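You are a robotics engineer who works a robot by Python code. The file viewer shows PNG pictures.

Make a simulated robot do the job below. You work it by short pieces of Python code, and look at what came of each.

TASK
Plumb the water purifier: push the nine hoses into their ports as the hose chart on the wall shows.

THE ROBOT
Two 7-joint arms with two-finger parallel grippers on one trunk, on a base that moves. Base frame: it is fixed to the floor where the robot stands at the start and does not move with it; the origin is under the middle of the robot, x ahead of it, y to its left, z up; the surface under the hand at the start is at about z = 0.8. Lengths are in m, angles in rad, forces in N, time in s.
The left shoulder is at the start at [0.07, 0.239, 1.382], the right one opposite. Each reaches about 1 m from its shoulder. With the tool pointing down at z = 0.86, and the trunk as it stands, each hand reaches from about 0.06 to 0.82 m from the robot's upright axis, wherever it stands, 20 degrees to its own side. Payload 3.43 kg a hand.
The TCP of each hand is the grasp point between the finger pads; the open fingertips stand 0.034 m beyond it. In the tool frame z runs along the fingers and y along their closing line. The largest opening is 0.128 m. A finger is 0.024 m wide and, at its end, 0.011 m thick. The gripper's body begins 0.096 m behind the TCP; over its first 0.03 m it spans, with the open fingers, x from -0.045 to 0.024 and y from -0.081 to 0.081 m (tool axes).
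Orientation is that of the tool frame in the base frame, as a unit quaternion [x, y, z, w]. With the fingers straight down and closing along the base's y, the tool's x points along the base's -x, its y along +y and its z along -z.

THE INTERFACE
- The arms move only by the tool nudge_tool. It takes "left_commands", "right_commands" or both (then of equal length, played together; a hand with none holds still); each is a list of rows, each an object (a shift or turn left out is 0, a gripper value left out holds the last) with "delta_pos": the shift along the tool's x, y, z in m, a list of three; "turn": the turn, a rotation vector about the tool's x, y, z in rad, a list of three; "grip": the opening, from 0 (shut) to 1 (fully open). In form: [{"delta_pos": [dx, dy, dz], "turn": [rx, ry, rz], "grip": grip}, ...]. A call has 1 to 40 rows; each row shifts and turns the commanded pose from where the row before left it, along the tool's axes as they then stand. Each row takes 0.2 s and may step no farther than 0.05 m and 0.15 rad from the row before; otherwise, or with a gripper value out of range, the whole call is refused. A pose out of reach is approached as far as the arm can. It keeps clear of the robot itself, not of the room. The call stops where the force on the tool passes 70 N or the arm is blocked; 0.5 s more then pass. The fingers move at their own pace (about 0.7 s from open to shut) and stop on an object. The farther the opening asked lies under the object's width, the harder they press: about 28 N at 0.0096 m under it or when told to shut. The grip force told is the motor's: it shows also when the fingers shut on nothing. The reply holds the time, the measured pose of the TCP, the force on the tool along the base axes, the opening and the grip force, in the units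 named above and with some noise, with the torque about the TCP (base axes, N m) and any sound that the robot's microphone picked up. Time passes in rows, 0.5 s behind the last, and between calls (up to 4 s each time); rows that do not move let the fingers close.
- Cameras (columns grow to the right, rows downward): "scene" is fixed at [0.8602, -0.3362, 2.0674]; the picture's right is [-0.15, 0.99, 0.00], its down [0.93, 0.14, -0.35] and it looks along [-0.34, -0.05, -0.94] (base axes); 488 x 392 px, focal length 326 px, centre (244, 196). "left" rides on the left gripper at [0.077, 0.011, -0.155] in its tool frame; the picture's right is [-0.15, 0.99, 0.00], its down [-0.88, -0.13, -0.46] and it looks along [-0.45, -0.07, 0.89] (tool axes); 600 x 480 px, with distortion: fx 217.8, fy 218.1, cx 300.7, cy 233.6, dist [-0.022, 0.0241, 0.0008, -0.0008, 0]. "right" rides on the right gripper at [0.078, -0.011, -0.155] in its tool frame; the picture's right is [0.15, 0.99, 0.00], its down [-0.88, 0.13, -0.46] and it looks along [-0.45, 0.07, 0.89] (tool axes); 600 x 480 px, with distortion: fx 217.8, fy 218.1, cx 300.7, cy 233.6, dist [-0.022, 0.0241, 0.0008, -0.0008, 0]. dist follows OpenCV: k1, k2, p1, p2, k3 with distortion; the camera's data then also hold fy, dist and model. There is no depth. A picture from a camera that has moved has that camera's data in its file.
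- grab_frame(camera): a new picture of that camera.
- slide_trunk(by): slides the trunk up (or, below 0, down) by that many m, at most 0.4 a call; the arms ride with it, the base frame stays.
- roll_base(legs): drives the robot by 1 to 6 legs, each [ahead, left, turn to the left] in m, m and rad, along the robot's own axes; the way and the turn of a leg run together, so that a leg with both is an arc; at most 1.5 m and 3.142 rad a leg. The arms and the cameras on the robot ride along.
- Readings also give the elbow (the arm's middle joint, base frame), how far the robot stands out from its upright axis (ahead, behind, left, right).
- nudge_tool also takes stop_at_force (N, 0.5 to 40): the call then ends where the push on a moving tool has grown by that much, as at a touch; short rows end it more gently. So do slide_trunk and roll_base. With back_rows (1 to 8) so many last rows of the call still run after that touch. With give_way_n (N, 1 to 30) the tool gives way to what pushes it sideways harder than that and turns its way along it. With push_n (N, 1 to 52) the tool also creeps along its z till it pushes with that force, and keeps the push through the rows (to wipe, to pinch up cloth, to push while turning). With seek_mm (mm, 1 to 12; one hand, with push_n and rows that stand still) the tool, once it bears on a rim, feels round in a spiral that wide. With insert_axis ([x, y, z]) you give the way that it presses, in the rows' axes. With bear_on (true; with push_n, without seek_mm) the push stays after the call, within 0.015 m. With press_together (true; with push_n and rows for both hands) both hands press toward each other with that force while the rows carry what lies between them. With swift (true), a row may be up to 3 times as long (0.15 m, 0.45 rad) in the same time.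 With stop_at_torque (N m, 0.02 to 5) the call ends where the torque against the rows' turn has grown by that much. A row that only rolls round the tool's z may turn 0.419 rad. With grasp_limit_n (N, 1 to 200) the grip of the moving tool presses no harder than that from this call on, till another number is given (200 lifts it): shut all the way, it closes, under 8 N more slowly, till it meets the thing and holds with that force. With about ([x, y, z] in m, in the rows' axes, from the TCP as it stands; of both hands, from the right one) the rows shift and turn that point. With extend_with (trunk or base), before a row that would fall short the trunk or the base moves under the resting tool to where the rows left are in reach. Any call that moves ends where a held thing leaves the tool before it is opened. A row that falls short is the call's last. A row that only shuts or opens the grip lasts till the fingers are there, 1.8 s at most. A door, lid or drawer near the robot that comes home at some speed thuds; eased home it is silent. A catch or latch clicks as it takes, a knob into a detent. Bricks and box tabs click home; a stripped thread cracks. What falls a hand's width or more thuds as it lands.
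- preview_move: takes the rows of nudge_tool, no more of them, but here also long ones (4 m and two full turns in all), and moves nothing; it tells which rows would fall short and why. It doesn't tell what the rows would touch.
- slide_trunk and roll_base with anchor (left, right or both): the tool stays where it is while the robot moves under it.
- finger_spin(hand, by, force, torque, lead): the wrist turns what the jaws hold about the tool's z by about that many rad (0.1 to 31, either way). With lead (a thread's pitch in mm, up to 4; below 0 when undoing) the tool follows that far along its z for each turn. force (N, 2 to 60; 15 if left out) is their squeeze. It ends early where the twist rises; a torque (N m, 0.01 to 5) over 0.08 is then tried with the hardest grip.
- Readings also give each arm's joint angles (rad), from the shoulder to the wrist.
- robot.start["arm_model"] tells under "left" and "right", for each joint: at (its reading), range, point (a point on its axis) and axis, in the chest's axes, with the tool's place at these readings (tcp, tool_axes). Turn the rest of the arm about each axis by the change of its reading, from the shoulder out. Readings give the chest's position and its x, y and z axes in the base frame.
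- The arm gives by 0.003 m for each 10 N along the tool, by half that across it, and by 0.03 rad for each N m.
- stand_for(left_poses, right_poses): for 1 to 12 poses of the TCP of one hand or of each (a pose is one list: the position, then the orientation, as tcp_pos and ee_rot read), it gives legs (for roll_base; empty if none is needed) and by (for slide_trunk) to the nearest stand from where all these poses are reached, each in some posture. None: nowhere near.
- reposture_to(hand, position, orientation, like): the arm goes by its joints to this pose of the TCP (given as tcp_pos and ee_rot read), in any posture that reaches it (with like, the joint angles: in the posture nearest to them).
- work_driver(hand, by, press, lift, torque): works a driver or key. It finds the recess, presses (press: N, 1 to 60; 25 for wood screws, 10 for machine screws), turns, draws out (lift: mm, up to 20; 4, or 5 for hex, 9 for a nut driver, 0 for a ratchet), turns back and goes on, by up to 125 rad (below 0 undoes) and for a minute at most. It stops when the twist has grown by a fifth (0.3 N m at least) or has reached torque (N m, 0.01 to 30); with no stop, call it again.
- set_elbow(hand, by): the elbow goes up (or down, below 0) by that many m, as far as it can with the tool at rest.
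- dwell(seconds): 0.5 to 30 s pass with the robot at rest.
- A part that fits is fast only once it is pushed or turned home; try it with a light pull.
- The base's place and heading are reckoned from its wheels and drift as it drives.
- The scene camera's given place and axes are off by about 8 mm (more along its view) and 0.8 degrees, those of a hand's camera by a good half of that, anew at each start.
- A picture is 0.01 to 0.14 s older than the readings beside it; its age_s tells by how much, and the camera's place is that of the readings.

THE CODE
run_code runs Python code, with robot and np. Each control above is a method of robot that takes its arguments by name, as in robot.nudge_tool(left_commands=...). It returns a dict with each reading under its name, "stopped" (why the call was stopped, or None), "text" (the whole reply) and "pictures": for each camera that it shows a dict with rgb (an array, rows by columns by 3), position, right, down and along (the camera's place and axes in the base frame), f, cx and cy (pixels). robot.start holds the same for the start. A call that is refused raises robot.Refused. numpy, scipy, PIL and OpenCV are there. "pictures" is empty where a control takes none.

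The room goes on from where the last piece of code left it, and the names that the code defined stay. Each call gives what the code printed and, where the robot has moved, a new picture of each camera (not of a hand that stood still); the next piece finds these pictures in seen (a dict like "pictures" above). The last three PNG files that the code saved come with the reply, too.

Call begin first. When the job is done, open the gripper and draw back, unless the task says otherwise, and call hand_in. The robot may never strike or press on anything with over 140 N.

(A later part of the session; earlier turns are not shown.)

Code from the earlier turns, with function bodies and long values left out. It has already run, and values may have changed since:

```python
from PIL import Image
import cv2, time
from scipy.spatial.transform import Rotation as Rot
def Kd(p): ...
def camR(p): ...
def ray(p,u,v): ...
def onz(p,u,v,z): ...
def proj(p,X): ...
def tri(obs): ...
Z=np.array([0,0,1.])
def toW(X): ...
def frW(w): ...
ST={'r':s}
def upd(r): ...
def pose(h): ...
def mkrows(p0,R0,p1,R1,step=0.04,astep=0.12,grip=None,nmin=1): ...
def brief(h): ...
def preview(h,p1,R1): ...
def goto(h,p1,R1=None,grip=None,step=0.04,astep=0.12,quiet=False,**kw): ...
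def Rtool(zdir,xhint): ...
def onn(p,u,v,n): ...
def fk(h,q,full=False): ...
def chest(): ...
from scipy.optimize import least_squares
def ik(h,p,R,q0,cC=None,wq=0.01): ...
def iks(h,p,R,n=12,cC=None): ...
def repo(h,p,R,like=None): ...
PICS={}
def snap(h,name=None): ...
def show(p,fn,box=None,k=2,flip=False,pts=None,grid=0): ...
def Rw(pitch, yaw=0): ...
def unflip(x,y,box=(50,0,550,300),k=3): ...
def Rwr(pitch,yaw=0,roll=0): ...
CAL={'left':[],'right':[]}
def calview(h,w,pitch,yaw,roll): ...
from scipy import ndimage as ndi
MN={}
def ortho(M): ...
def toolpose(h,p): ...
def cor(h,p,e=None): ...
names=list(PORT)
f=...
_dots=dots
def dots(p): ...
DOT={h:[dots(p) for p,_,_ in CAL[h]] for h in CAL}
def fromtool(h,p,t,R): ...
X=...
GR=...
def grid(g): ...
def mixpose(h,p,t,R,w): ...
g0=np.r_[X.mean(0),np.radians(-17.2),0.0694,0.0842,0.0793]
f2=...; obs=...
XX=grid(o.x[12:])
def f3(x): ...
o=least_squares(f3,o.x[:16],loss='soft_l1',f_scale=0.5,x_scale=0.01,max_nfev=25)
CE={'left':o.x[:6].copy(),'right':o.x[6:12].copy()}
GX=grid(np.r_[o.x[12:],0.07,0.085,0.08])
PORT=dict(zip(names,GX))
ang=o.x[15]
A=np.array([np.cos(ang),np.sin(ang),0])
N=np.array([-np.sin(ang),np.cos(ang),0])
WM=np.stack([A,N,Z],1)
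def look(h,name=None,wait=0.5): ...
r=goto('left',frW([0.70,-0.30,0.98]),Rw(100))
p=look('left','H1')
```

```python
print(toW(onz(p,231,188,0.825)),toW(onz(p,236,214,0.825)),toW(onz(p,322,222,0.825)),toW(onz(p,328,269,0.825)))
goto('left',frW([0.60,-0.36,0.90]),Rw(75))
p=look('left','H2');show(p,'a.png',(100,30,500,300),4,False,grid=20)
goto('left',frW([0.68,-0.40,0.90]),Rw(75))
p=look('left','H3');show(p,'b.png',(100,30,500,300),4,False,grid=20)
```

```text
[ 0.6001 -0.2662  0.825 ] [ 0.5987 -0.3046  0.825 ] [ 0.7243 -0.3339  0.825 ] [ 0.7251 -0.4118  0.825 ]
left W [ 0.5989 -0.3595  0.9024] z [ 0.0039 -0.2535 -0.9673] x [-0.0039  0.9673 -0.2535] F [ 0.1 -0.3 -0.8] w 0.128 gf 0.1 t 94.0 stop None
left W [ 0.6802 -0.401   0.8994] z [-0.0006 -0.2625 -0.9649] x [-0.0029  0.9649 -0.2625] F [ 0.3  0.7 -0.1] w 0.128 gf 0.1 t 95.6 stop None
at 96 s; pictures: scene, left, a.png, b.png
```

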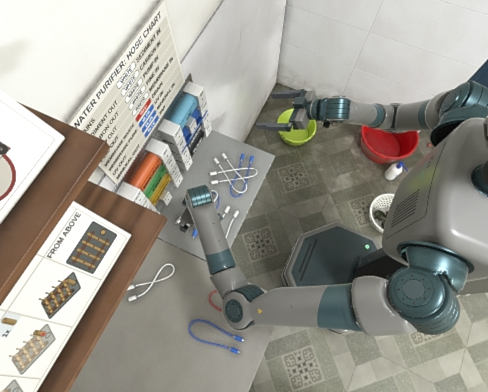

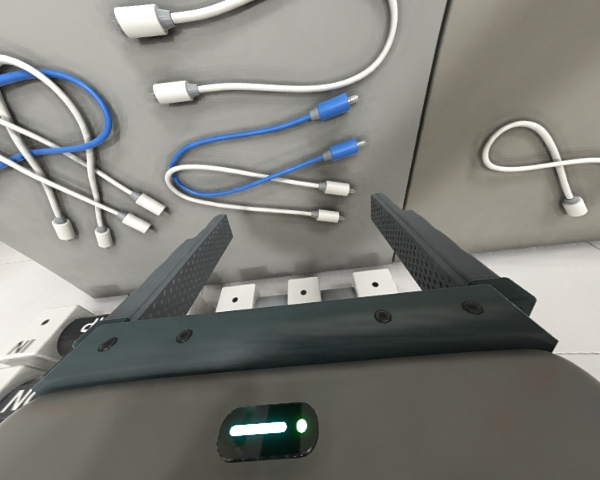

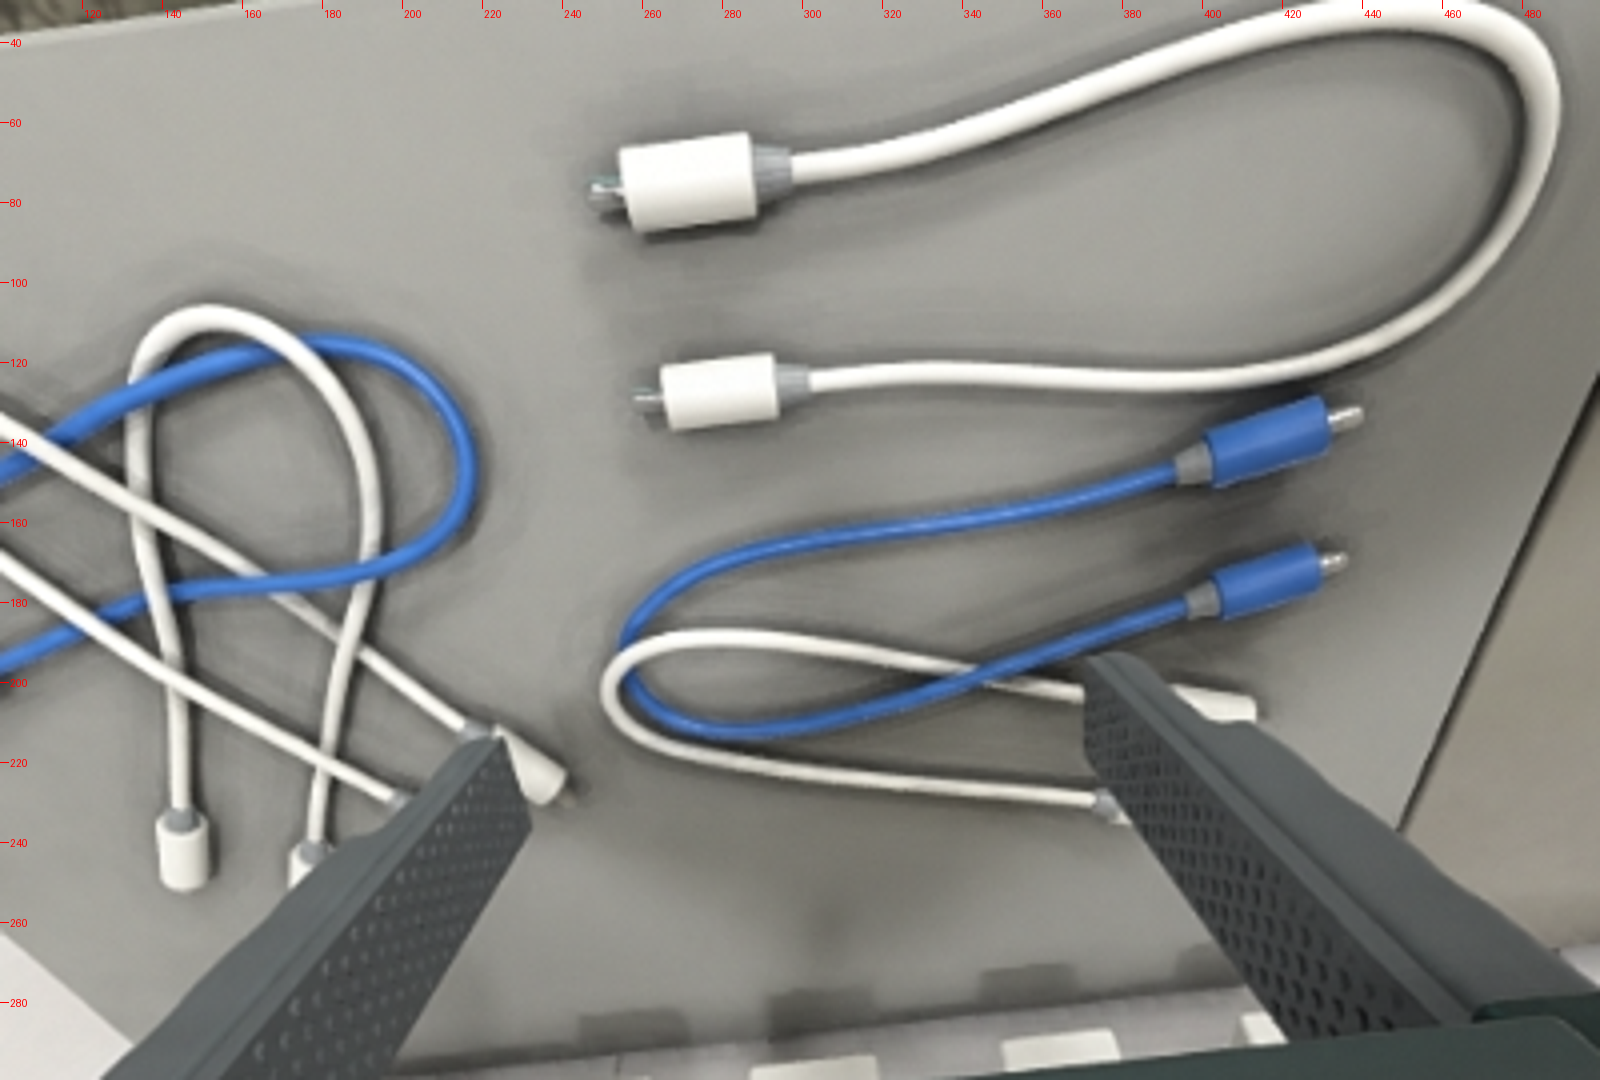

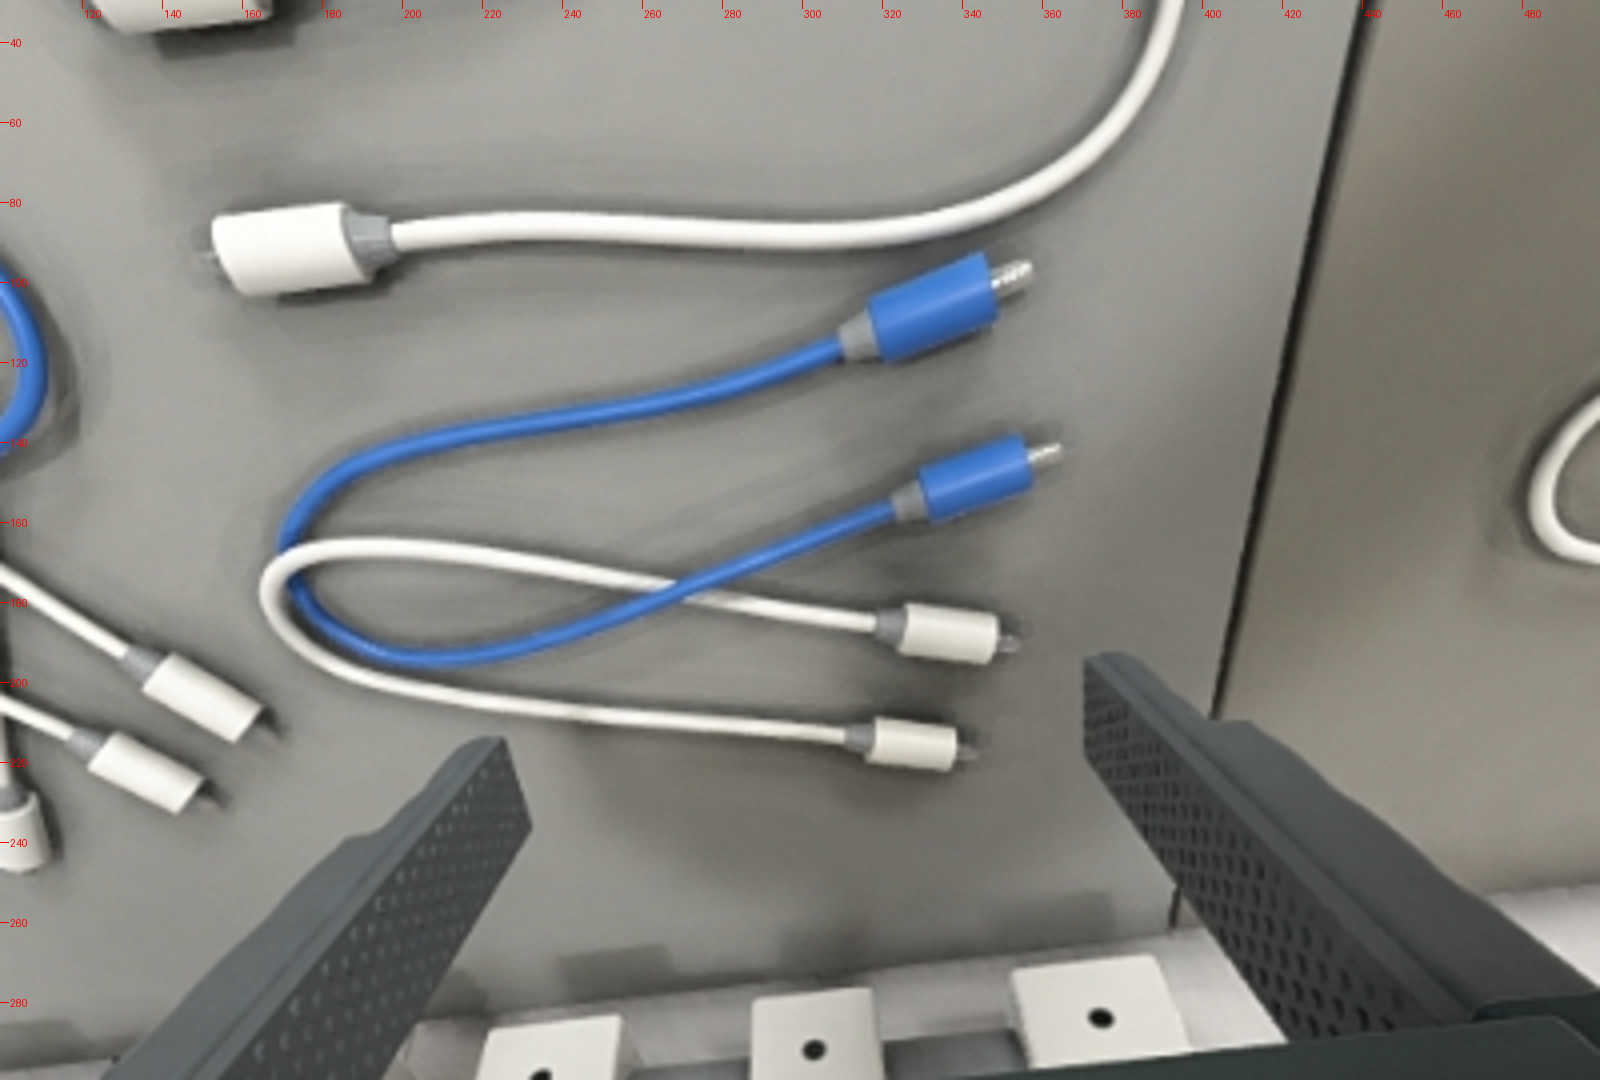

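```python
H2,H3=PICS['H2'],PICS['H3']
def px(x,y,box=(100,30),k=4): return box[0]+(x+.5)/k-.5,box[1]+(y+.5)/k-.5
for nm,a,b in [('b1 tip',(1363,411),(1032,267)),('b1 cone',(1175,470),(839,345)),('b2 tip',(1348,558),(1060,448)),('b2 cone',(1186,606),(892,508)),('w cone',(808,380),(392,236))]:
    X_,e=tri([(H2,*px(*a)),(H3,*px(*b))]);print(nm,toW(X_),e)
for c_ in [(984,253),(998,318),(868,299),(888,362)]: print(toW(onz(H3,*px(*c_),0.828)))
def topview(p,fn,a0,a1,n0,n1,z=0.825,res=0.0004,gridstep=0.02,pts=None):
    from PIL import ImageDraw
    aa=np.arange(a1,a0,-res);nn=np.arange(n0,n1,res);AA,NN=np.meshgrid(aa,nn)
    Xw=np.stack([AA,NN,np.full_like(AA,z)],-1).reshape(-1,3)@WM.T
    Xc=(Xw-p['position'])@camR(p);x=Xc[:,0]/Xc[:,2];y=Xc[:,1]/Xc[:,2];K,d=Kd(p);r2=x*x+y*y
    s_=1+d[0]*r2+d[1]*r2*r2;xd=x*s_+2*d[2]*x*y+d[3]*(r2+2*x*x);yd=y*s_+d[2]*(r2+2*y*y)+2*d[3]*x*y
    u=np.where(Xc[:,2]>0,K[0,0]*xd+K[0,2],-9);v=K[1,1]*yd+K[1,2]
    im=Image.fromarray(cv2.remap(p['rgb'],u.reshape(AA.shape).astype('f4'),v.reshape(AA.shape).astype('f4'),cv2.INTER_CUBIC));dr=ImageDraw.Draw(im)
    for a in np.arange(np.ceil(a0/gridstep),a1/gridstep)*gridstep:
        x=(a1-a)/res;dr.line([x,0,x,8],fill=(255,0,0));dr.text((x-10,9),'%.2f'%a,fill=(255,0,0))
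    for n in np.arange(np.ceil(n0/gridstep),n1/gridstep)*gridstep:
        y=(n-n0)/res;dr.line([0,y,8,y],fill=(255,0,0));dr.text((10,y-5),'%.2f'%n,fill=(255,0,0))
    if pts is not None:
        for w in pts: x=(a1-w[0])/res;y=(w[1]-n0)/res;dr.line([x-5,y,x+5,y],fill=(255,0,255));dr.line([x,y-5,x,y+5],fill=(255,0,255))
    if fn: im.save(fn)
    TV['last']=(a1,n0,res);return im
TV={}
goto('left',frW([0.52,-0.42,0.96]),Rw(80,-15))
p=look('left','H4');topview(p,'a.png',0.28,0.80,-0.56,-0.2)
```

```text
b1 tip [ 0.7445 -0.333   0.8106] [0.0003, 0.0003]
b1 cone [ 0.7021 -0.3425  0.8071] [0.0005, 0.0005]
b2 tip [ 0.7528 -0.3731  0.8088] [0.0002, 0.0002]
b2 cone [ 0.711  -0.3824  0.8071] [0.0003, 0.0003]
w cone [ 0.6121 -0.3082  0.8057] [0.0004, 0.0004]
[ 0.731 -0.326  0.828]
[ 0.7337 -0.3377  0.828 ]
[ 0.708  -0.3304  0.828 ]
[ 0.711  -0.3425  0.828 ]
left W [ 0.5197 -0.42    0.9603] z [-0.046  -0.1687 -0.9846] x [ 0.2565  0.9506 -0.1748] F [0.8 0.2 0.6] w 0.128 gf 0.0 t 97.9 stop None
at 98 s; pictures: scene, left, a.png
```

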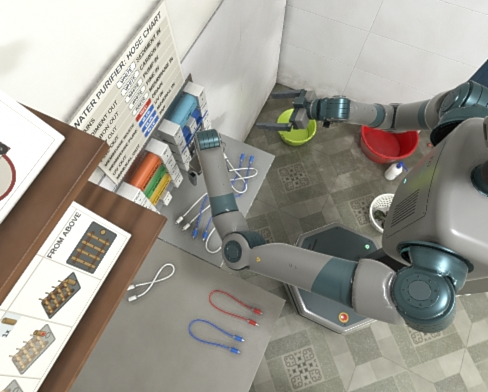

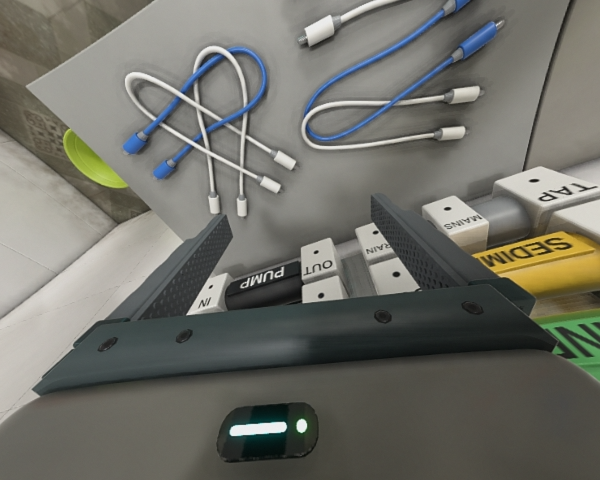

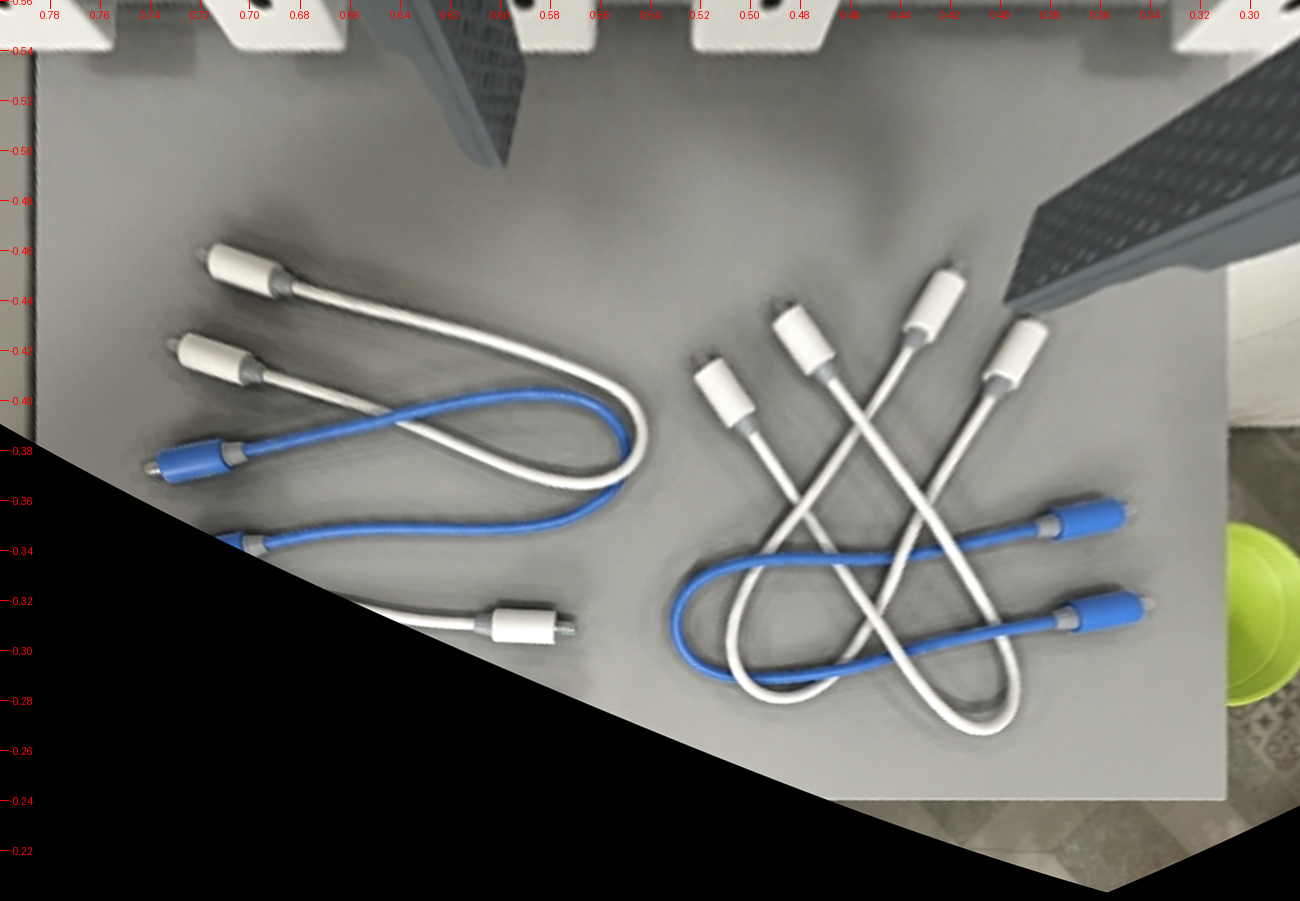

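```python
def intool(p):
    t,R=p['tool'];q=dict(p);q['position']=R.T@(p['position']-t)
    for k in('right','down','along'): q[k]=R.T@p[k]
    return q
q=intool(H3)
for uv,y in [((502,737),-.064),((532,827),-.064),((1086,660),.064),((1086,752),.064)]:
    o_,r_=ray(q,*px(*uv));print(o_+r_*(y-o_[1])/r_[1])
RB,LB,LP=0.008,0.026,0.009
def udir(yaw,pit):  # yaw 0 = toward the wall, + = to the left; pit + = pin up
    return Rot.from_rotvec(Z*yaw).apply(-N)*np.cos(pit)+Z*np.sin(pit)
def hull(p,c,u,rb=None,lb=None,n=48):
    rb=rb or RB;lb=lb or LB
    e1=np.cross(u,[0.3,0.2,0.9]);e1/=np.linalg.norm(e1);e2=np.cross(u,e1);t=np.linspace(0,2*np.pi,n,endpoint=False)
    ring=rb*(np.outer(np.cos(t),e1)+np.outer(np.sin(t),e2));uv=proj(p,np.vstack([c+u*lb/2+ring,c-u*lb/2+ring]))
    return uv[cv2.convexHull(uv.astype('f4'),returnPoints=False)[:,0]]
def chan(p,col):
    a=p['rgb'].astype(float)
    return {'w':a.mean(2),'b':a[...,2]-a[...,0],'r':a[...,0]-a[...,1]}[col]
def sdist(Hh,pts):
    E=np.roll(Hh,-1,0)-Hh;Ln=np.linalg.norm(E,axis=1);ok=Ln>1e-6;nrm=np.stack([E[:,1],-E[:,0]],1)[ok]/Ln[ok,None];Hh=Hh[ok]
    if ((Hh.mean(0)-Hh)*nrm).sum(1).mean()>0: nrm=-nrm
    return (pts@nrm.T-(Hh*nrm).sum(1)).max(1)
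def edges(p,col,Hh,rng_,thr=6):
    ch=chan(p,col);P=np.vstack([Hh,Hh[:1]]);sl=np.r_[0,np.cumsum(np.linalg.norm(np.diff(P,axis=0),axis=1))]
    ss=np.arange(0,sl[-1],1.2);f_=lambda s_:np.stack([np.interp(s_%sl[-1],sl,P[:,0]),np.interp(s_%sl[-1],sl,P[:,1])],1)
    Q=f_(ss);T=f_(ss+.7)-f_(ss-.7);T/=np.linalg.norm(T,axis=1)[:,None];nr=np.stack([T[:,1],-T[:,0]],1)
    if ((Q.mean(0)-Q)*nr).sum(1).mean()>0: nr=-nr
    t=np.arange(-rng_-.75,rng_+.76,0.25);S=Q[:,None]+nr[:,None]*t[None,:,None]
    V=ndi.map_coordinates(ch,[S[...,1],S[...,0]],order=1,mode='nearest');G=ndi.gaussian_filter1d(V[:,:-6]-V[:,6:],1.5,axis=1)
    k=G.argmax(1);ok=(G.max(1)>thr)&(k>0)&(k<G.shape[1]-1)&(Q[:,0]>2)&(Q[:,0]<597)&(Q[:,1]>2)
    return (Q+nr*t[k+3][:,None])[ok]
def fitplug(ps,col,c,yaw,pit=0.0,free='xyzap',dims=False,rngs=(4,3,2,1.5,1.5)):
    x=np.r_[c,yaw,pit,RB,LB];idx=[i for i,k in enumerate('xyzap') if k in free]+([5,6] if dims else [])
    for rg in rngs:
        E=[edges(p,col,hull(p,x[:3],udir(x[3],x[4]),x[5],x[6]),rg) for p in ps]
        def f(y):
            xx=x.copy();xx[idx]=y
            return np.concatenate([sdist(hull(p,xx[:3],udir(xx[3],xx[4]),xx[5],xx[6]),e) for p,e in zip(ps,E)])
        o=least_squares(f,x[idx],loss='soft_l1',f_scale=0.3,x_scale=np.array([.001,.001,.001,.05,.05,.001,.001])[idx],diff_step=None,max_nfev=20);x[idx]=o.x
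    return x,float(np.median(np.abs(o.fun))),len(o.fun)
def plugcrop(p,c,u,half=32,k=6):
    from PIL import ImageDraw
    m=proj(p,c)[0];box=[int(m[0])-half,int(m[1])-half,int(m[0])+half,int(m[1])+half]
    im=Image.fromarray(p['rgb']).crop(box).resize((2*half*k,)*2,Image.BICUBIC);d=ImageDraw.Draw(im);T=lambda uv:[tuple(z) for z in (uv+.5-box[:2])*k]
    Hh=hull(p,c,u);d.line(T(np.vstack([Hh,Hh[:1]])),fill=(255,0,255));Hh=hull(p,c+u*(LB+LP)/2,u,0.0027,LP);d.line(T(np.vstack([Hh,Hh[:1]])),fill=(0,255,0))
    return np.array(im)
rows=[]
for col,w,yaw in [('b',[0.7225,-0.338,0.808],103),('b',[0.731,-0.378,0.808],103),('w',[0.591,-0.308,0.808],-90)]:
    ps=[H2,H3,PICS['H1']] if col=='b' else [H2,H3,PICS['H4']]
    x,e,n=fitplug(ps,col,frW(w),np.radians(yaw),dims=True);print(toW(x[:3]),np.degrees(x[3:5]),x[5:],e,n)
    rows.append(np.hstack([plugcrop(p,x[:3],udir(*x[3:5])) for p in ps]))
Image.fromarray(np.vstack(rows)).save('a.png')
```

```text
[ 0.0139 -0.064   0.0293]
[-0.0091 -0.064   0.0298]
[0.013 0.064 0.03 ]
[-0.0084  0.064   0.03  ]
[ 0.7236 -0.3388  0.8061] [103.1338   6.7359] [0.0068 0.0261] 0.21282282223586435 187
[ 0.7323 -0.379   0.8052] [101.3052  -0.5112] [0.0067 0.0259] 0.1806062624465028 163
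[ 0.5913 -0.3082  0.8037] [-92.5165   2.9053] [0.007  0.0276] 0.25166171239592927 213
at 98 s; pictures: a.png
```

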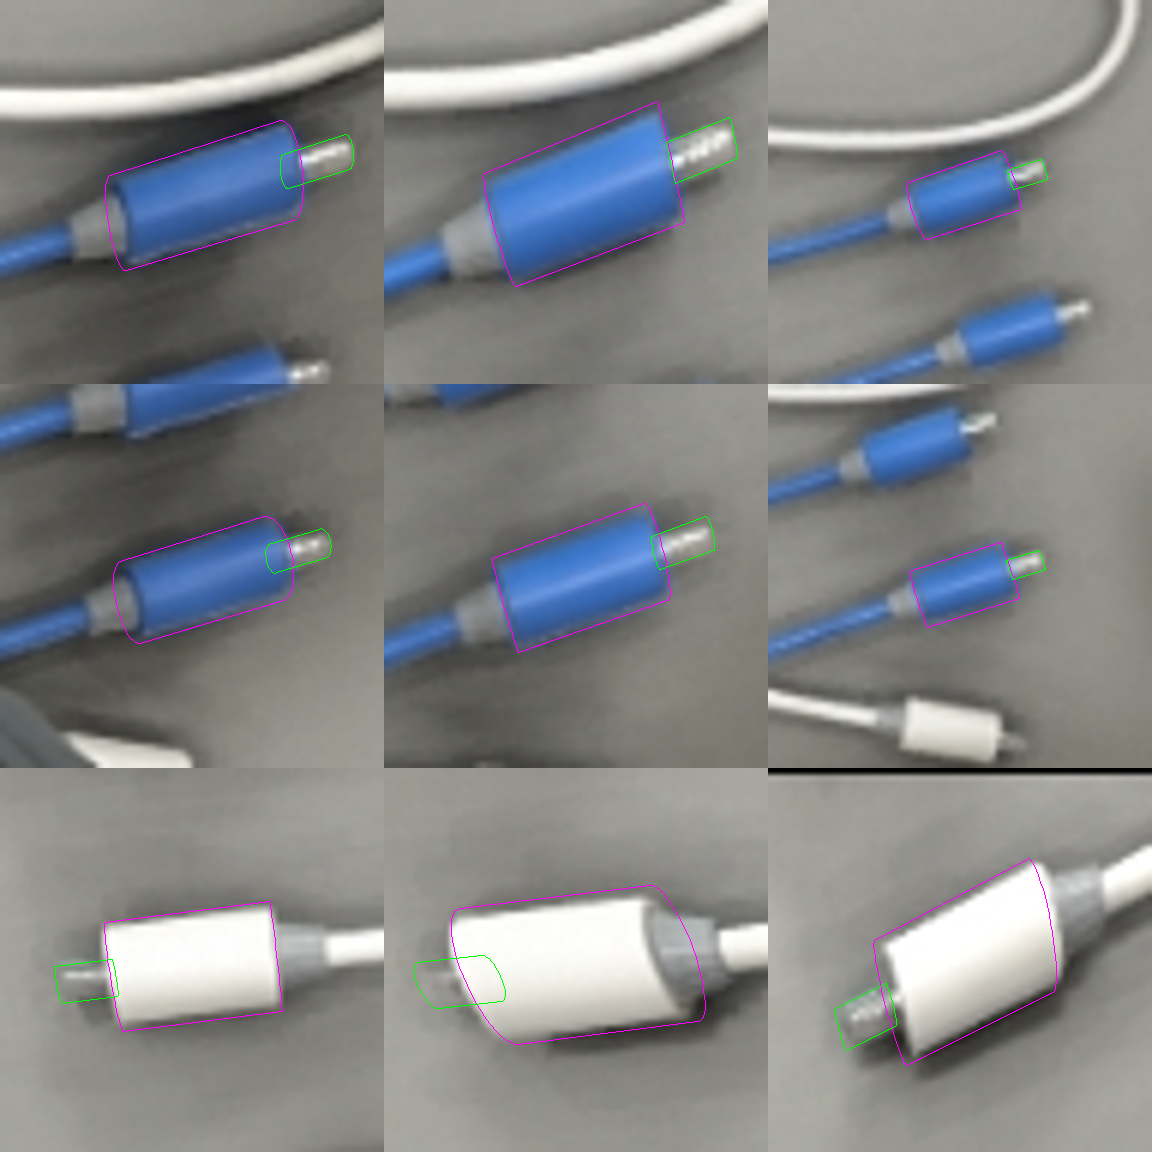

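```python
RB,LB,LP=0.007,0.026,0.009
def outline(p,c,u,rb=None,lb=None,n=9):
    rb=rb or RB;lb=lb or LB
    v=p['position']-c;v=v-u*(v@u);D=np.linalg.norm(v);e1=v/D;e2=np.cross(u,e1);tm=np.arccos(min(rb/D,1));t=np.linspace(-tm,tm,n)
    ring=rb*(np.outer(np.cos(t),e1)+np.outer(np.sin(t),e2))
    return proj(p,np.vstack([c+u*lb/2+ring,(c-u*lb/2+ring)[::-1]]))
def pnorm(Hh):
    E=np.roll(Hh,-1,0)-Hh;ar=np.sum(Hh[:,0]*np.roll(Hh[:,1],-1)-Hh[:,1]*np.roll(Hh[:,0],-1))
    return E,np.sign(ar)*np.stack([E[:,1],-E[:,0]],1)/np.maximum(np.linalg.norm(E,axis=1),1e-9)[:,None]
def edges2(p,col,Hh,rng_,thr=6):
    ch=chan(p,col);E,nr=pnorm(Hh);seg=[];fr=[]
    for i,e in enumerate(E):
        Ln=np.linalg.norm(e)
        if Ln>6: m=int((Ln-3)/1.2);fs=np.linspace(1.5/Ln,1-1.5/Ln,m)
        elif i%9 in(0,7): continue
        else: fs=[0.25,0.75]
        seg+=[i]*len(fs);fr+=list(fs)
    seg=np.array(seg);fr=np.array(fr);Q=Hh[seg]+E[seg]*fr[:,None];nn=nr[seg]
    t=np.arange(-rng_-.75,rng_+.76,0.25);S=Q[:,None]+nn[:,None]*t[None,:,None]
    V=ndi.map_coordinates(ch,[S[...,1],S[...,0]],order=1,mode='nearest');G=ndi.gaussian_filter1d(V[:,:-6]-V[:,6:],1.5,axis=1)
    k=G.argmax(1);ok=(G.max(1)>thr)&(k>0)&(k<G.shape[1]-1)&(Q[:,0]>2)&(Q[:,0]<597)&(Q[:,1]>2)
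    return (Q+nn*t[k+3][:,None])[ok],seg[ok],fr[ok]
def fitplug(ps,col,c,yaw,pit=0.0,free='xyzap',rngs=(4,3,2,1.5,1.5),zprior=None):
    x=np.r_[c,yaw,pit,0.0];idx=[i for i,k in enumerate('xyzap') if k in free]+[5]
    for rg in rngs:
        E=[edges2(p,col,outline(p,x[:3],udir(x[3],x[4])),rg) for p in ps]
        def f(y):
            xx=x.copy();xx[idx]=y;out=[]
            for p,(e,sg,fr) in zip(ps,E):
                Hh=outline(p,xx[:3],udir(xx[3],xx[4]));Ee,nr=pnorm(Hh)
                out.append(((e-Hh[sg]-Ee[sg]*fr[:,None])*nr[sg]).sum(1)-xx[5])
            out.append([xx[5]*1.0,(xx[4]-pit)*3])
            if zprior: out.append(np.full(10,(xx[2]-zprior)*200))
            return np.concatenate(out)
        o=least_squares(f,x[idx],loss='soft_l1',f_scale=0.3,x_scale=np.array([.001,.001,.001,.05,.05,.3])[idx],max_nfev=20);x[idx]=o.x
    return x,round(float(np.median(np.abs(o.fun))),2),len(o.fun)
def plugcrop(p,c,u,half=28,k=6):
    from PIL import ImageDraw
    m=proj(p,c)[0];box=[int(m[0])-half,int(m[1])-half,int(m[0])+half,int(m[1])+half]
    im=Image.fromarray(p['rgb']).crop(box).resize((2*half*k,)*2,Image.BICUBIC);d=ImageDraw.Draw(im);T=lambda uv:[tuple(z) for z in (uv+.5-box[:2])*k]
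    Hh=outline(p,c,u);d.line(T(np.vstack([Hh,Hh[:1]])),fill=(255,0,255));Hh=hull(p,c+u*(LB+LP)/2,u,0.0027,LP);d.line(T(np.vstack([Hh,Hh[:1]])),fill=(0,255,0))
    return np.array(im)
for col,w,yaw in [('b',[0.7225,-0.338,0.806],103),('b',[0.731,-0.378,0.806],103),('w',[0.591,-0.308,0.805],-90),('w',[0.595,-0.267,0.805],-90)]:
    ps=[H2,H3,PICS['H1']] if col=='b' else [H2,PICS['H1']]+([H3,PICS['H4']] if w[1]<-0.3 else [])
    x,e,n=fitplug(ps,col,frW(w),np.radians(yaw));print(toW(x[:3]),np.degrees(x[3:5]),x[5:],e,n)
goto('left',frW([0.75,-0.28,1.0]),Rw(75,10))
r=goto('left',frW([0.98,-0.33,1.0]),Rw(80,15));
p=look('left','H5');topview(p,'a.png',0.55,1.25,-0.6,0.05,z=0.805,res=0.0006)
print(r['left_joint angles'],toW(r['left_elbow']))
```

```text
[ 0.724  -0.339   0.8055] [103.6691   7.9747] [-0.1333] 0.13 184
[ 0.7326 -0.3791  0.8048] [103.6061   3.7893] [-0.1565] 0.15 168
[ 0.5908 -0.3081  0.8037] [-92.5882   2.8271] [0.0567] 0.26 223
[ 0.5929 -0.267   0.8022] [-91.8842   0.4151] [0.2104] 0.05 117
left W [ 0.7503 -0.2783  0.9997] z [ 0.044  -0.2563 -0.9656] x [-0.1698  0.9506 -0.26  ] F [-0.1  0.5  0. ] w 0.128 gf 0.1 t 100.3 stop None
left W [ 0.9796 -0.3305  0.9992] z [ 0.0489 -0.1678 -0.9846] x [-0.2564  0.9506 -0.1747] F [-0.3  0.4 -0.5] w 0.128 gf 0.1 t 103.2 stop None
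[0.778, 0.942, -0.77, 1.609, 1.023, -1.559, 0.707] [1.0843 0.0282 1.2071]
at 104 s; pictures: scene, left, a.png
```

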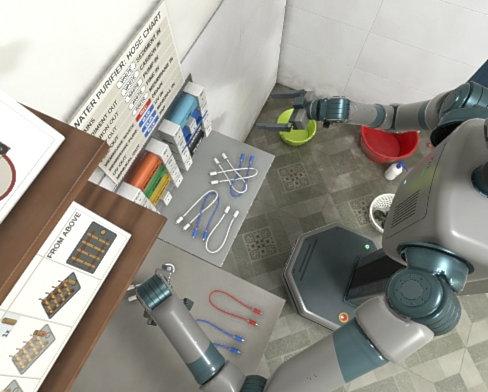

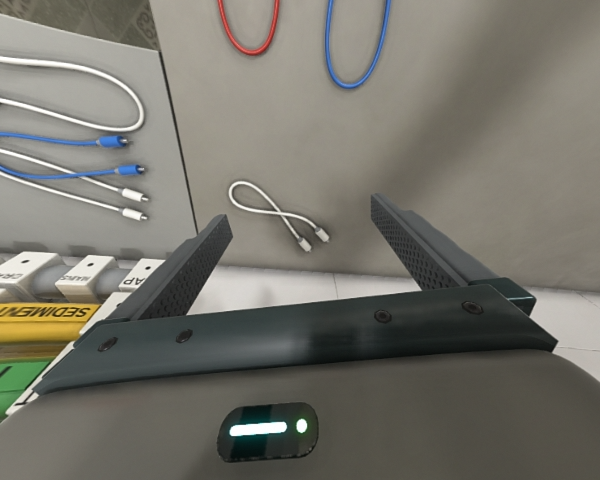

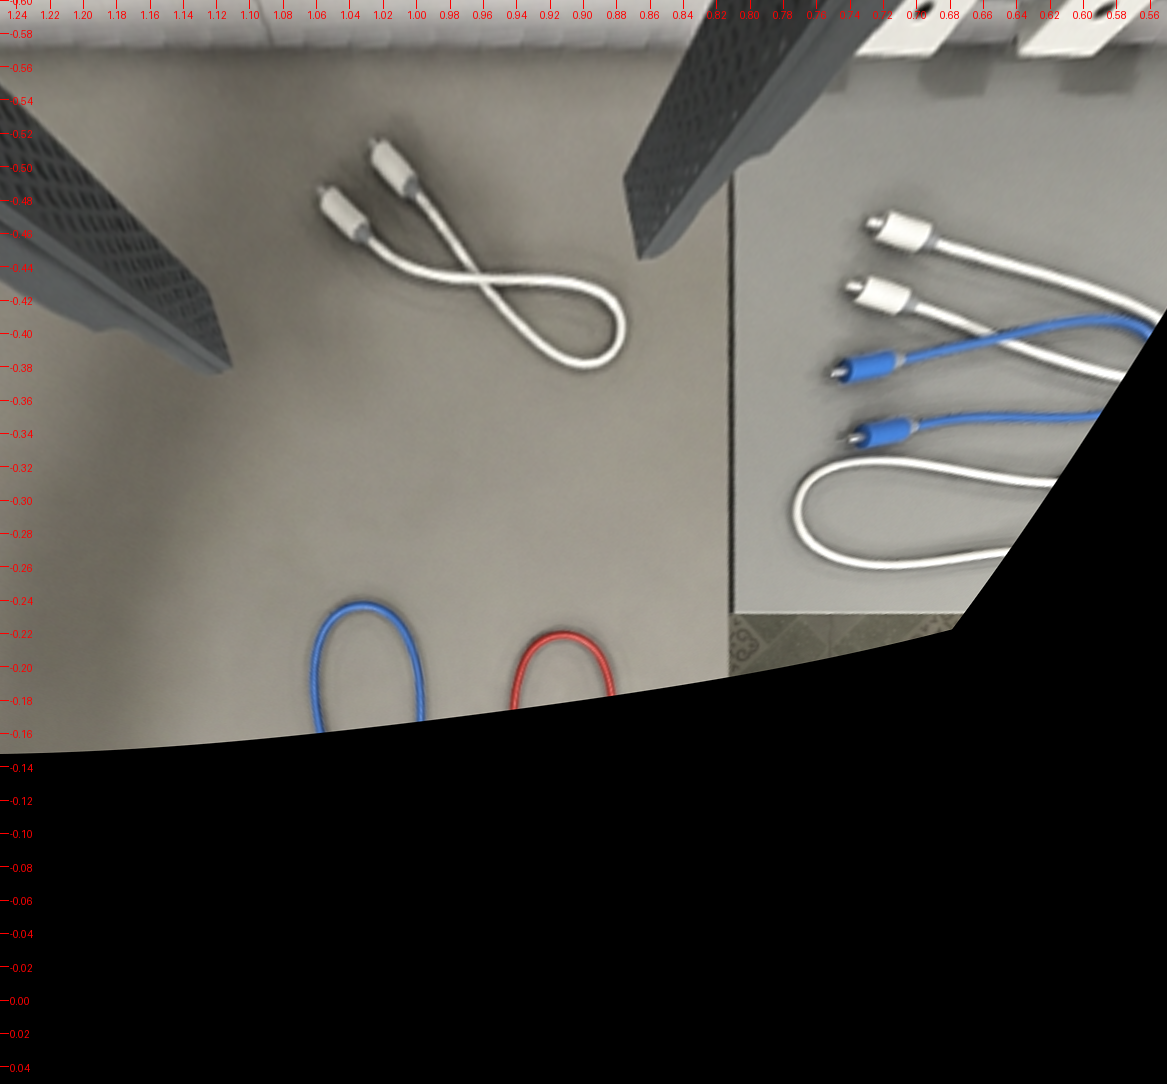

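```python
pc=cor('left',PICS['chart'])
for uv in [(429,148),(430,176)]: print(toW(onn(pc,*uv,-0.575)))
z1=onn(pc,429,148,-0.575)[2];print(toW(onz(pc,599,58,z1)))
goto('left',frW([1.0,-0.15,1.0]),Rw(70,0))
TH=60
def ud(th=None):
    t=np.radians(TH if th is None else th);return np.array([-np.sin(t),0,np.cos(t)]),np.array([np.cos(t),0,np.sin(t)])
FWD,DD=0.017,0.0294
def ctool(): u,dn=ud();return FWD*u+DD*dn
def gpose(c,yaw):
    R=Rw(TH,yaw);return np.asarray(c)-R@ctool(),R
for yaw in (-92,):
    pg,Rg=gpose(frW([0.593,-0.267,0.85]),yaw)
    print(preview('right',pg,Rg))
    for q,el,mg in iks('right',pg,Rg,n=10): print(q.round(2),toW(el).round(2),round(mg,2))
print(ST['r']['right_joint angles'])
```

```text
[ 0.812  -0.575   1.2946]
[ 0.8085 -0.575   1.3395]
[ 0.8437 -0.4079  1.2946]
left W [ 1.0002 -0.1504  1.0016] z [-0.0047 -0.3459 -0.9383] x [-0.0015  0.9383 -0.3459] F [-1.3  0.4 -0.2] w 0.128 gf 0.1 t 105.3 stop None
every row is in reach
[ 1.04 -0.34 -1.59  0.71  0.91 -1.79  2.74] [ 0.45 -0.11  1.19] 0.06
[ 1.15 -0.36 -1.87  0.71 -1.92  1.68 -0.34] [ 0.46 -0.12  1.22] 0.05
[0.145, 0.532, -0.374, 2.403, 0.026, -1.382, 0.623]
at 105 s; pictures: scene, left
```

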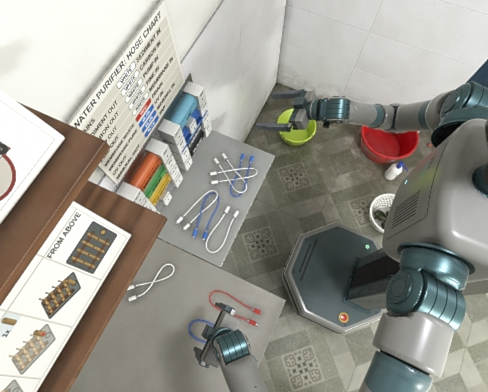

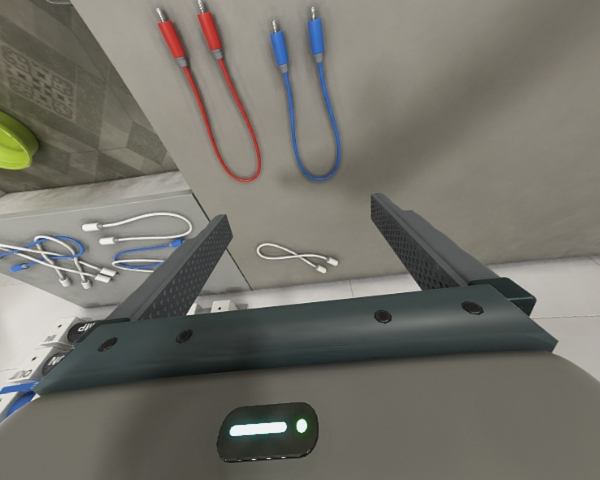

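```python
def go(h,p1,R1=None,**kw):
    r=goto(h,p1,R1,**kw)
    for ln in r['text'].split('\n'):
        if any(k in ln for k in('out of reach','sound','heard','stopp','left the','click','thud')): print('  !',ln)
    return r
c0=frW([0.593,-0.267,0.804])
pg,Rg=gpose(c0+Z*0.06,-92)
go('left',frW([0.8,-0.22,0.98]),Rw(62,-45))
r=go('left',pg,Rg,grip=0.5);print(r['left_joint angles'],toW(r['left_elbow']))
p=look('left','G1')
x,e,n=fitplug([p,H2,PICS['H1']],'w',c0,np.radians(-92));print(toW(x[:3]),np.degrees(x[3:5]),x[5:],e,n)
Image.fromarray(np.hstack([plugcrop(q,x[:3],udir(*x[3:5])) for q in [p,H2,PICS['H1']]])).save('a.png')
```

```text
left W [ 0.7988 -0.2183  0.9793] z [-0.3303 -0.3312 -0.8838] x [ 0.6261  0.6239 -0.4678] F [-0.3  0.4  0. ] w 0.128 gf 0.1 t 107.4 stop None
left W [ 0.6113 -0.2675  0.8937] z [-0.5011  0.0157 -0.8652] x [ 0.8647 -0.0293 -0.5014] F [-0.8  0.5  0.5] w 0.0639 gf 0.0 t 110.1 stop None
[0.745, 0.592, -1.08, 1.63, 1.283, -1.183, -0.819] [ 0.969  -0.0304  1.1225]
[ 0.5931 -0.2668  0.8059] [-92.2358   2.0233] [0.0332] 0.17 169
at 111 s; pictures: scene, left, a.png
```

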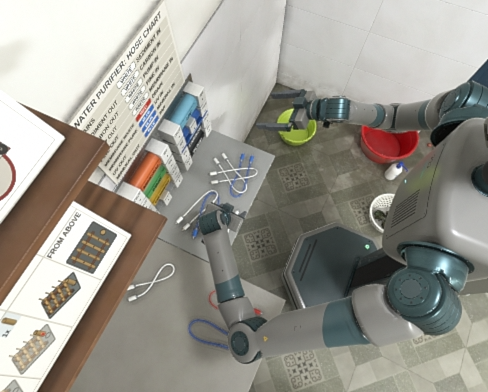

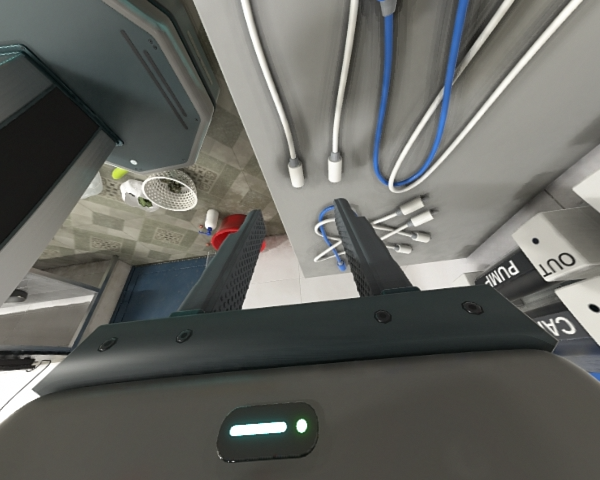

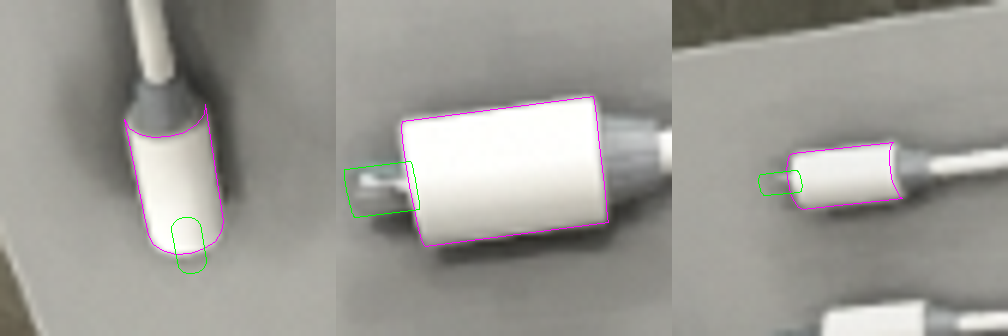

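```python
c0=x[:3].copy();yaw=np.degrees(x[3])
pg,Rg=gpose(np.r_[c0[:2],0.84],yaw);go('left',pg,Rg,grip=0.22)
pg,Rg=gpose(np.r_[c0[:2],0.812],yaw);go('left',pg,Rg,step=0.01)
def touch(h,dirv,dist,f=3,step=0.0007):
    p0,R0=pose(h);n=int(np.ceil(dist/step));rows=[{'delta_pos':(R0.T@dirv*step).tolist()}]*min(n,40)
    r=upd(robot.nudge_tool(**{h+'_commands':rows},stop_at_force=f));brief(h);return r
r=touch('left',-Z,0.014);print(r['text'])
t_,R_=pose('left');print('plug point',toW(t_+R_@ctool()))
p=look('left','G2');show(p,'a.png',(220,130,380,290),6)
```

```text
left W [ 0.61   -0.2661  0.8677] z [-0.5016  0.0196 -0.8649] x [ 0.8644 -0.0283 -0.5019] F [-0.   0.1  0.8] w 0.0278 gf 0.2 t 111.6 stop None
left W [ 0.6101 -0.2693  0.841 ] z [-0.5016  0.0217 -0.8648] x [ 0.8641 -0.0362 -0.5021] F [ 0.6  0.1 -0.9] w 0.0278 gf 0.1 t 112.8 stop None
left W [ 0.6102 -0.2705  0.8362] z [-0.4996  0.0214 -0.866 ] x [ 0.8653 -0.0339 -0.5001] F [0.5 0.3 0.6] w 0.0278 gf 0.0 t 115.9 stop stopped in row 13 (left hand): the force on the tool changed by as much as was asked; the commanded pose now lies on the row's line, as far along as the tool got
time: 115.9
left_tcp_pos: [0.5015, -0.4405, 0.8362]
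left_ee_rot: [0.952, -0.165, -0.255, -0.045]
left_wrist_force: [0.6, 0.1, 0.6]
left_torque: [0.03, 0.01, -0.02]
left_width: 0.0278
left_grip_force: 0.0
left_joint angles: [0.695, 0.545, -1.098, 1.496, 1.272, -1.115, -0.93]
left_elbow: [0.9006, -0.3047, 1.0994]
right_tcp_pos: [0.1747, -0.3409, 1.0794]
right_ee_rot: [0.69, 0.524, -0.397, 0.303]
right_wrist_force: [-0.1, -0.7, 0.4]
right_torque: [0.02, -0.02, 0.0]
right_width: 0.1279
right_grip_force: 0.1
right_joint angles: [0.141, 0.532, -0.374, 2.409, 0.023, -1.382, 0.625]
right_elbow: [0.1037, 0.115, 1.0186]
left joints allow a turn about the tool's z of: [2.094, -4.538]
trunk travel left (down, up): [-0.864, 0.076]
robot x, y, heading: [0.5756, 0.1335, -1.861]
stands out: [0.639, 0.299, 0.523, 0.527]
chest position: [0.5751, 0.1287, 1.3837]
chest axes: [[-0.2908, -0.9568, -0.0031], [0.9568, -0.2908, 0.0], [-0.0009, -0.003, 1.0]]
stopped in row 13 (left hand): the force on the tool changed by as much as was asked; the commanded pose now lies on the row's line, as far along as the tool got
plug point [ 0.5933 -0.2697  0.8068]
at 116 s; pictures: scene, left, a.png
```

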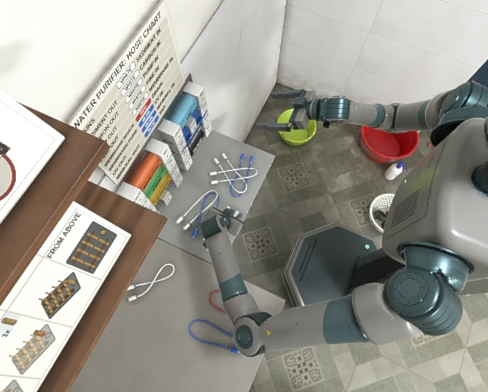

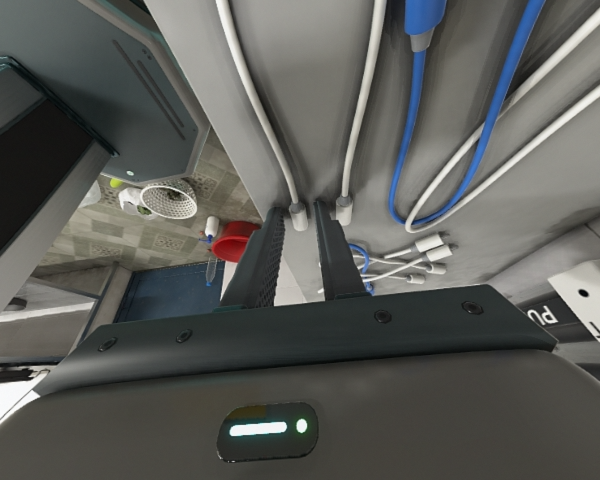

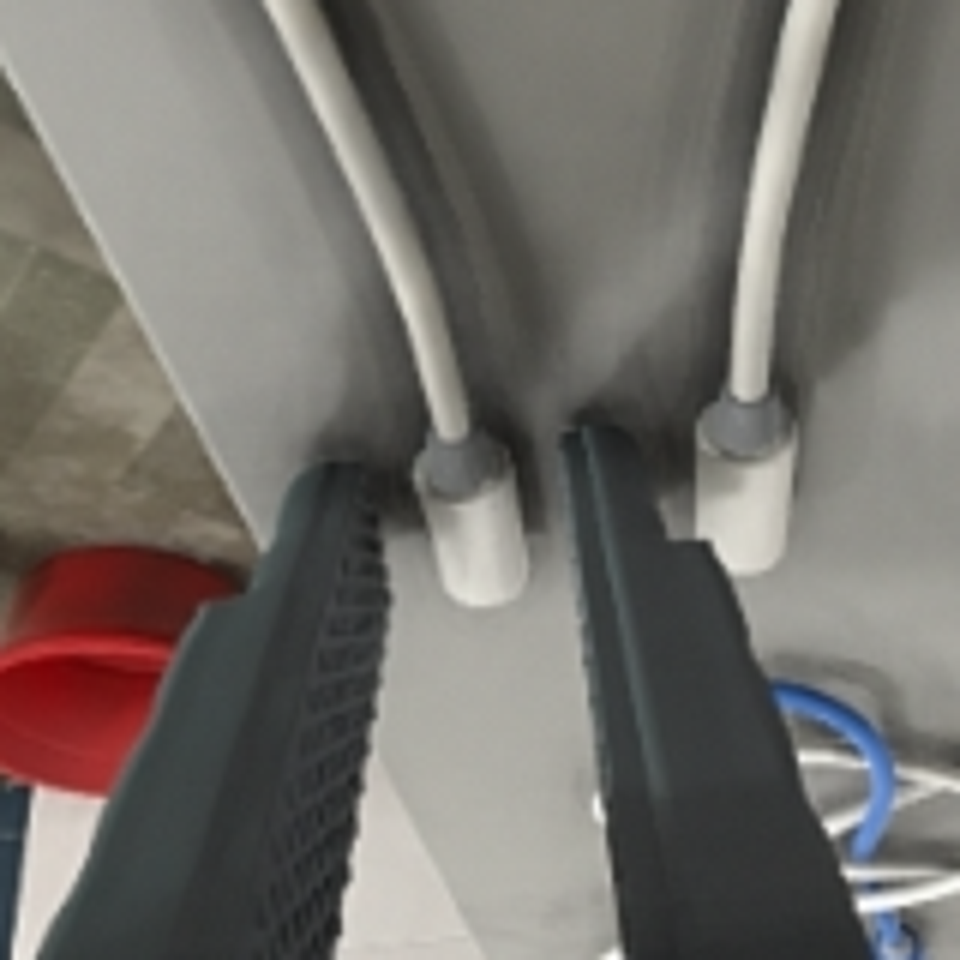

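```python
def handcam(h,p):
    # the camera in a frame where the nominal held plug lies at the origin, pointing at the wall, level
    Rm,tm=MN[h];R=Rm@Rot.from_rotvec(CE[h][:3]).as_matrix();t=tm+Rm@CE[h][3:]
    Rn=Rw(TH,0);q=dict(p);q['position']=Rn@(t-ctool());q['right'],q['down'],q['along']=(Rn@R).T;return q
def inhand(h,p,col,z0=0.0,pit=0.0,free='xya',c=None):
    q=handcam(h,p);x,e,n=fitplug([q],col,np.array([0,0,z0]) if c is None else c,0.0,pit,free=free,rngs=(2.5,2,1.5,1.2));w=toW(x[:3])*1000
    print('in hand: left %.1f fwd %.1f up %.1f yaw %.1f pit %.1f'%(w[0],-w[1],w[2],np.degrees(x[3]),np.degrees(x[4])),round(x[5],2),e,n)
    return x,plugcrop(q,x[:3],udir(*x[3:5]),half=24,k=8)
x1,i1=inhand('left',p,'w')
def grip(h,g,n=1):
    r=upd(robot.nudge_tool(**{h+'_commands':[{'grip':g}]*n}));brief(h);return r
grip('left',0.0,3)
p=look('left','G3');x2,i2=inhand('left',p,'w')
t_,R_=pose('left');go('left',t_+Z*0.05+A*0.02,step=0.015)
p=look('left','G4');x3,i3=inhand('left',p,'w')
Image.fromarray(np.hstack([i1,i2,i3])).save('a.png')
```

```text
in hand: left -0.3 fwd -0.8 up 0.0 yaw 0.6 pit 0.0 0.11 0.19 50
left W [ 0.6106 -0.2685  0.8355] z [-0.4971  0.014  -0.8676] x [ 0.8668 -0.0359 -0.4973] F [-0.4 -0.2  0.6] w 0.0124 gf 28.0 t 117.5 stop None
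in hand: left -0.5 fwd 0.0 up 0.0 yaw 0.3 pit 0.0 0.1 0.18 38
left W [ 0.6291 -0.2696  0.886 ] z [-0.4996  0.0214 -0.866 ] x [ 0.8653 -0.0339 -0.5001] F [ 0.5 -0.   0.5] w 0.0124 gf 28.0 t 119.3 stop None
in hand: left -0.4 fwd 0.2 up 0.0 yaw -0.7 pit 0.0 0.06 0.16 41
at 120 s; pictures: scene, left, a.png
```

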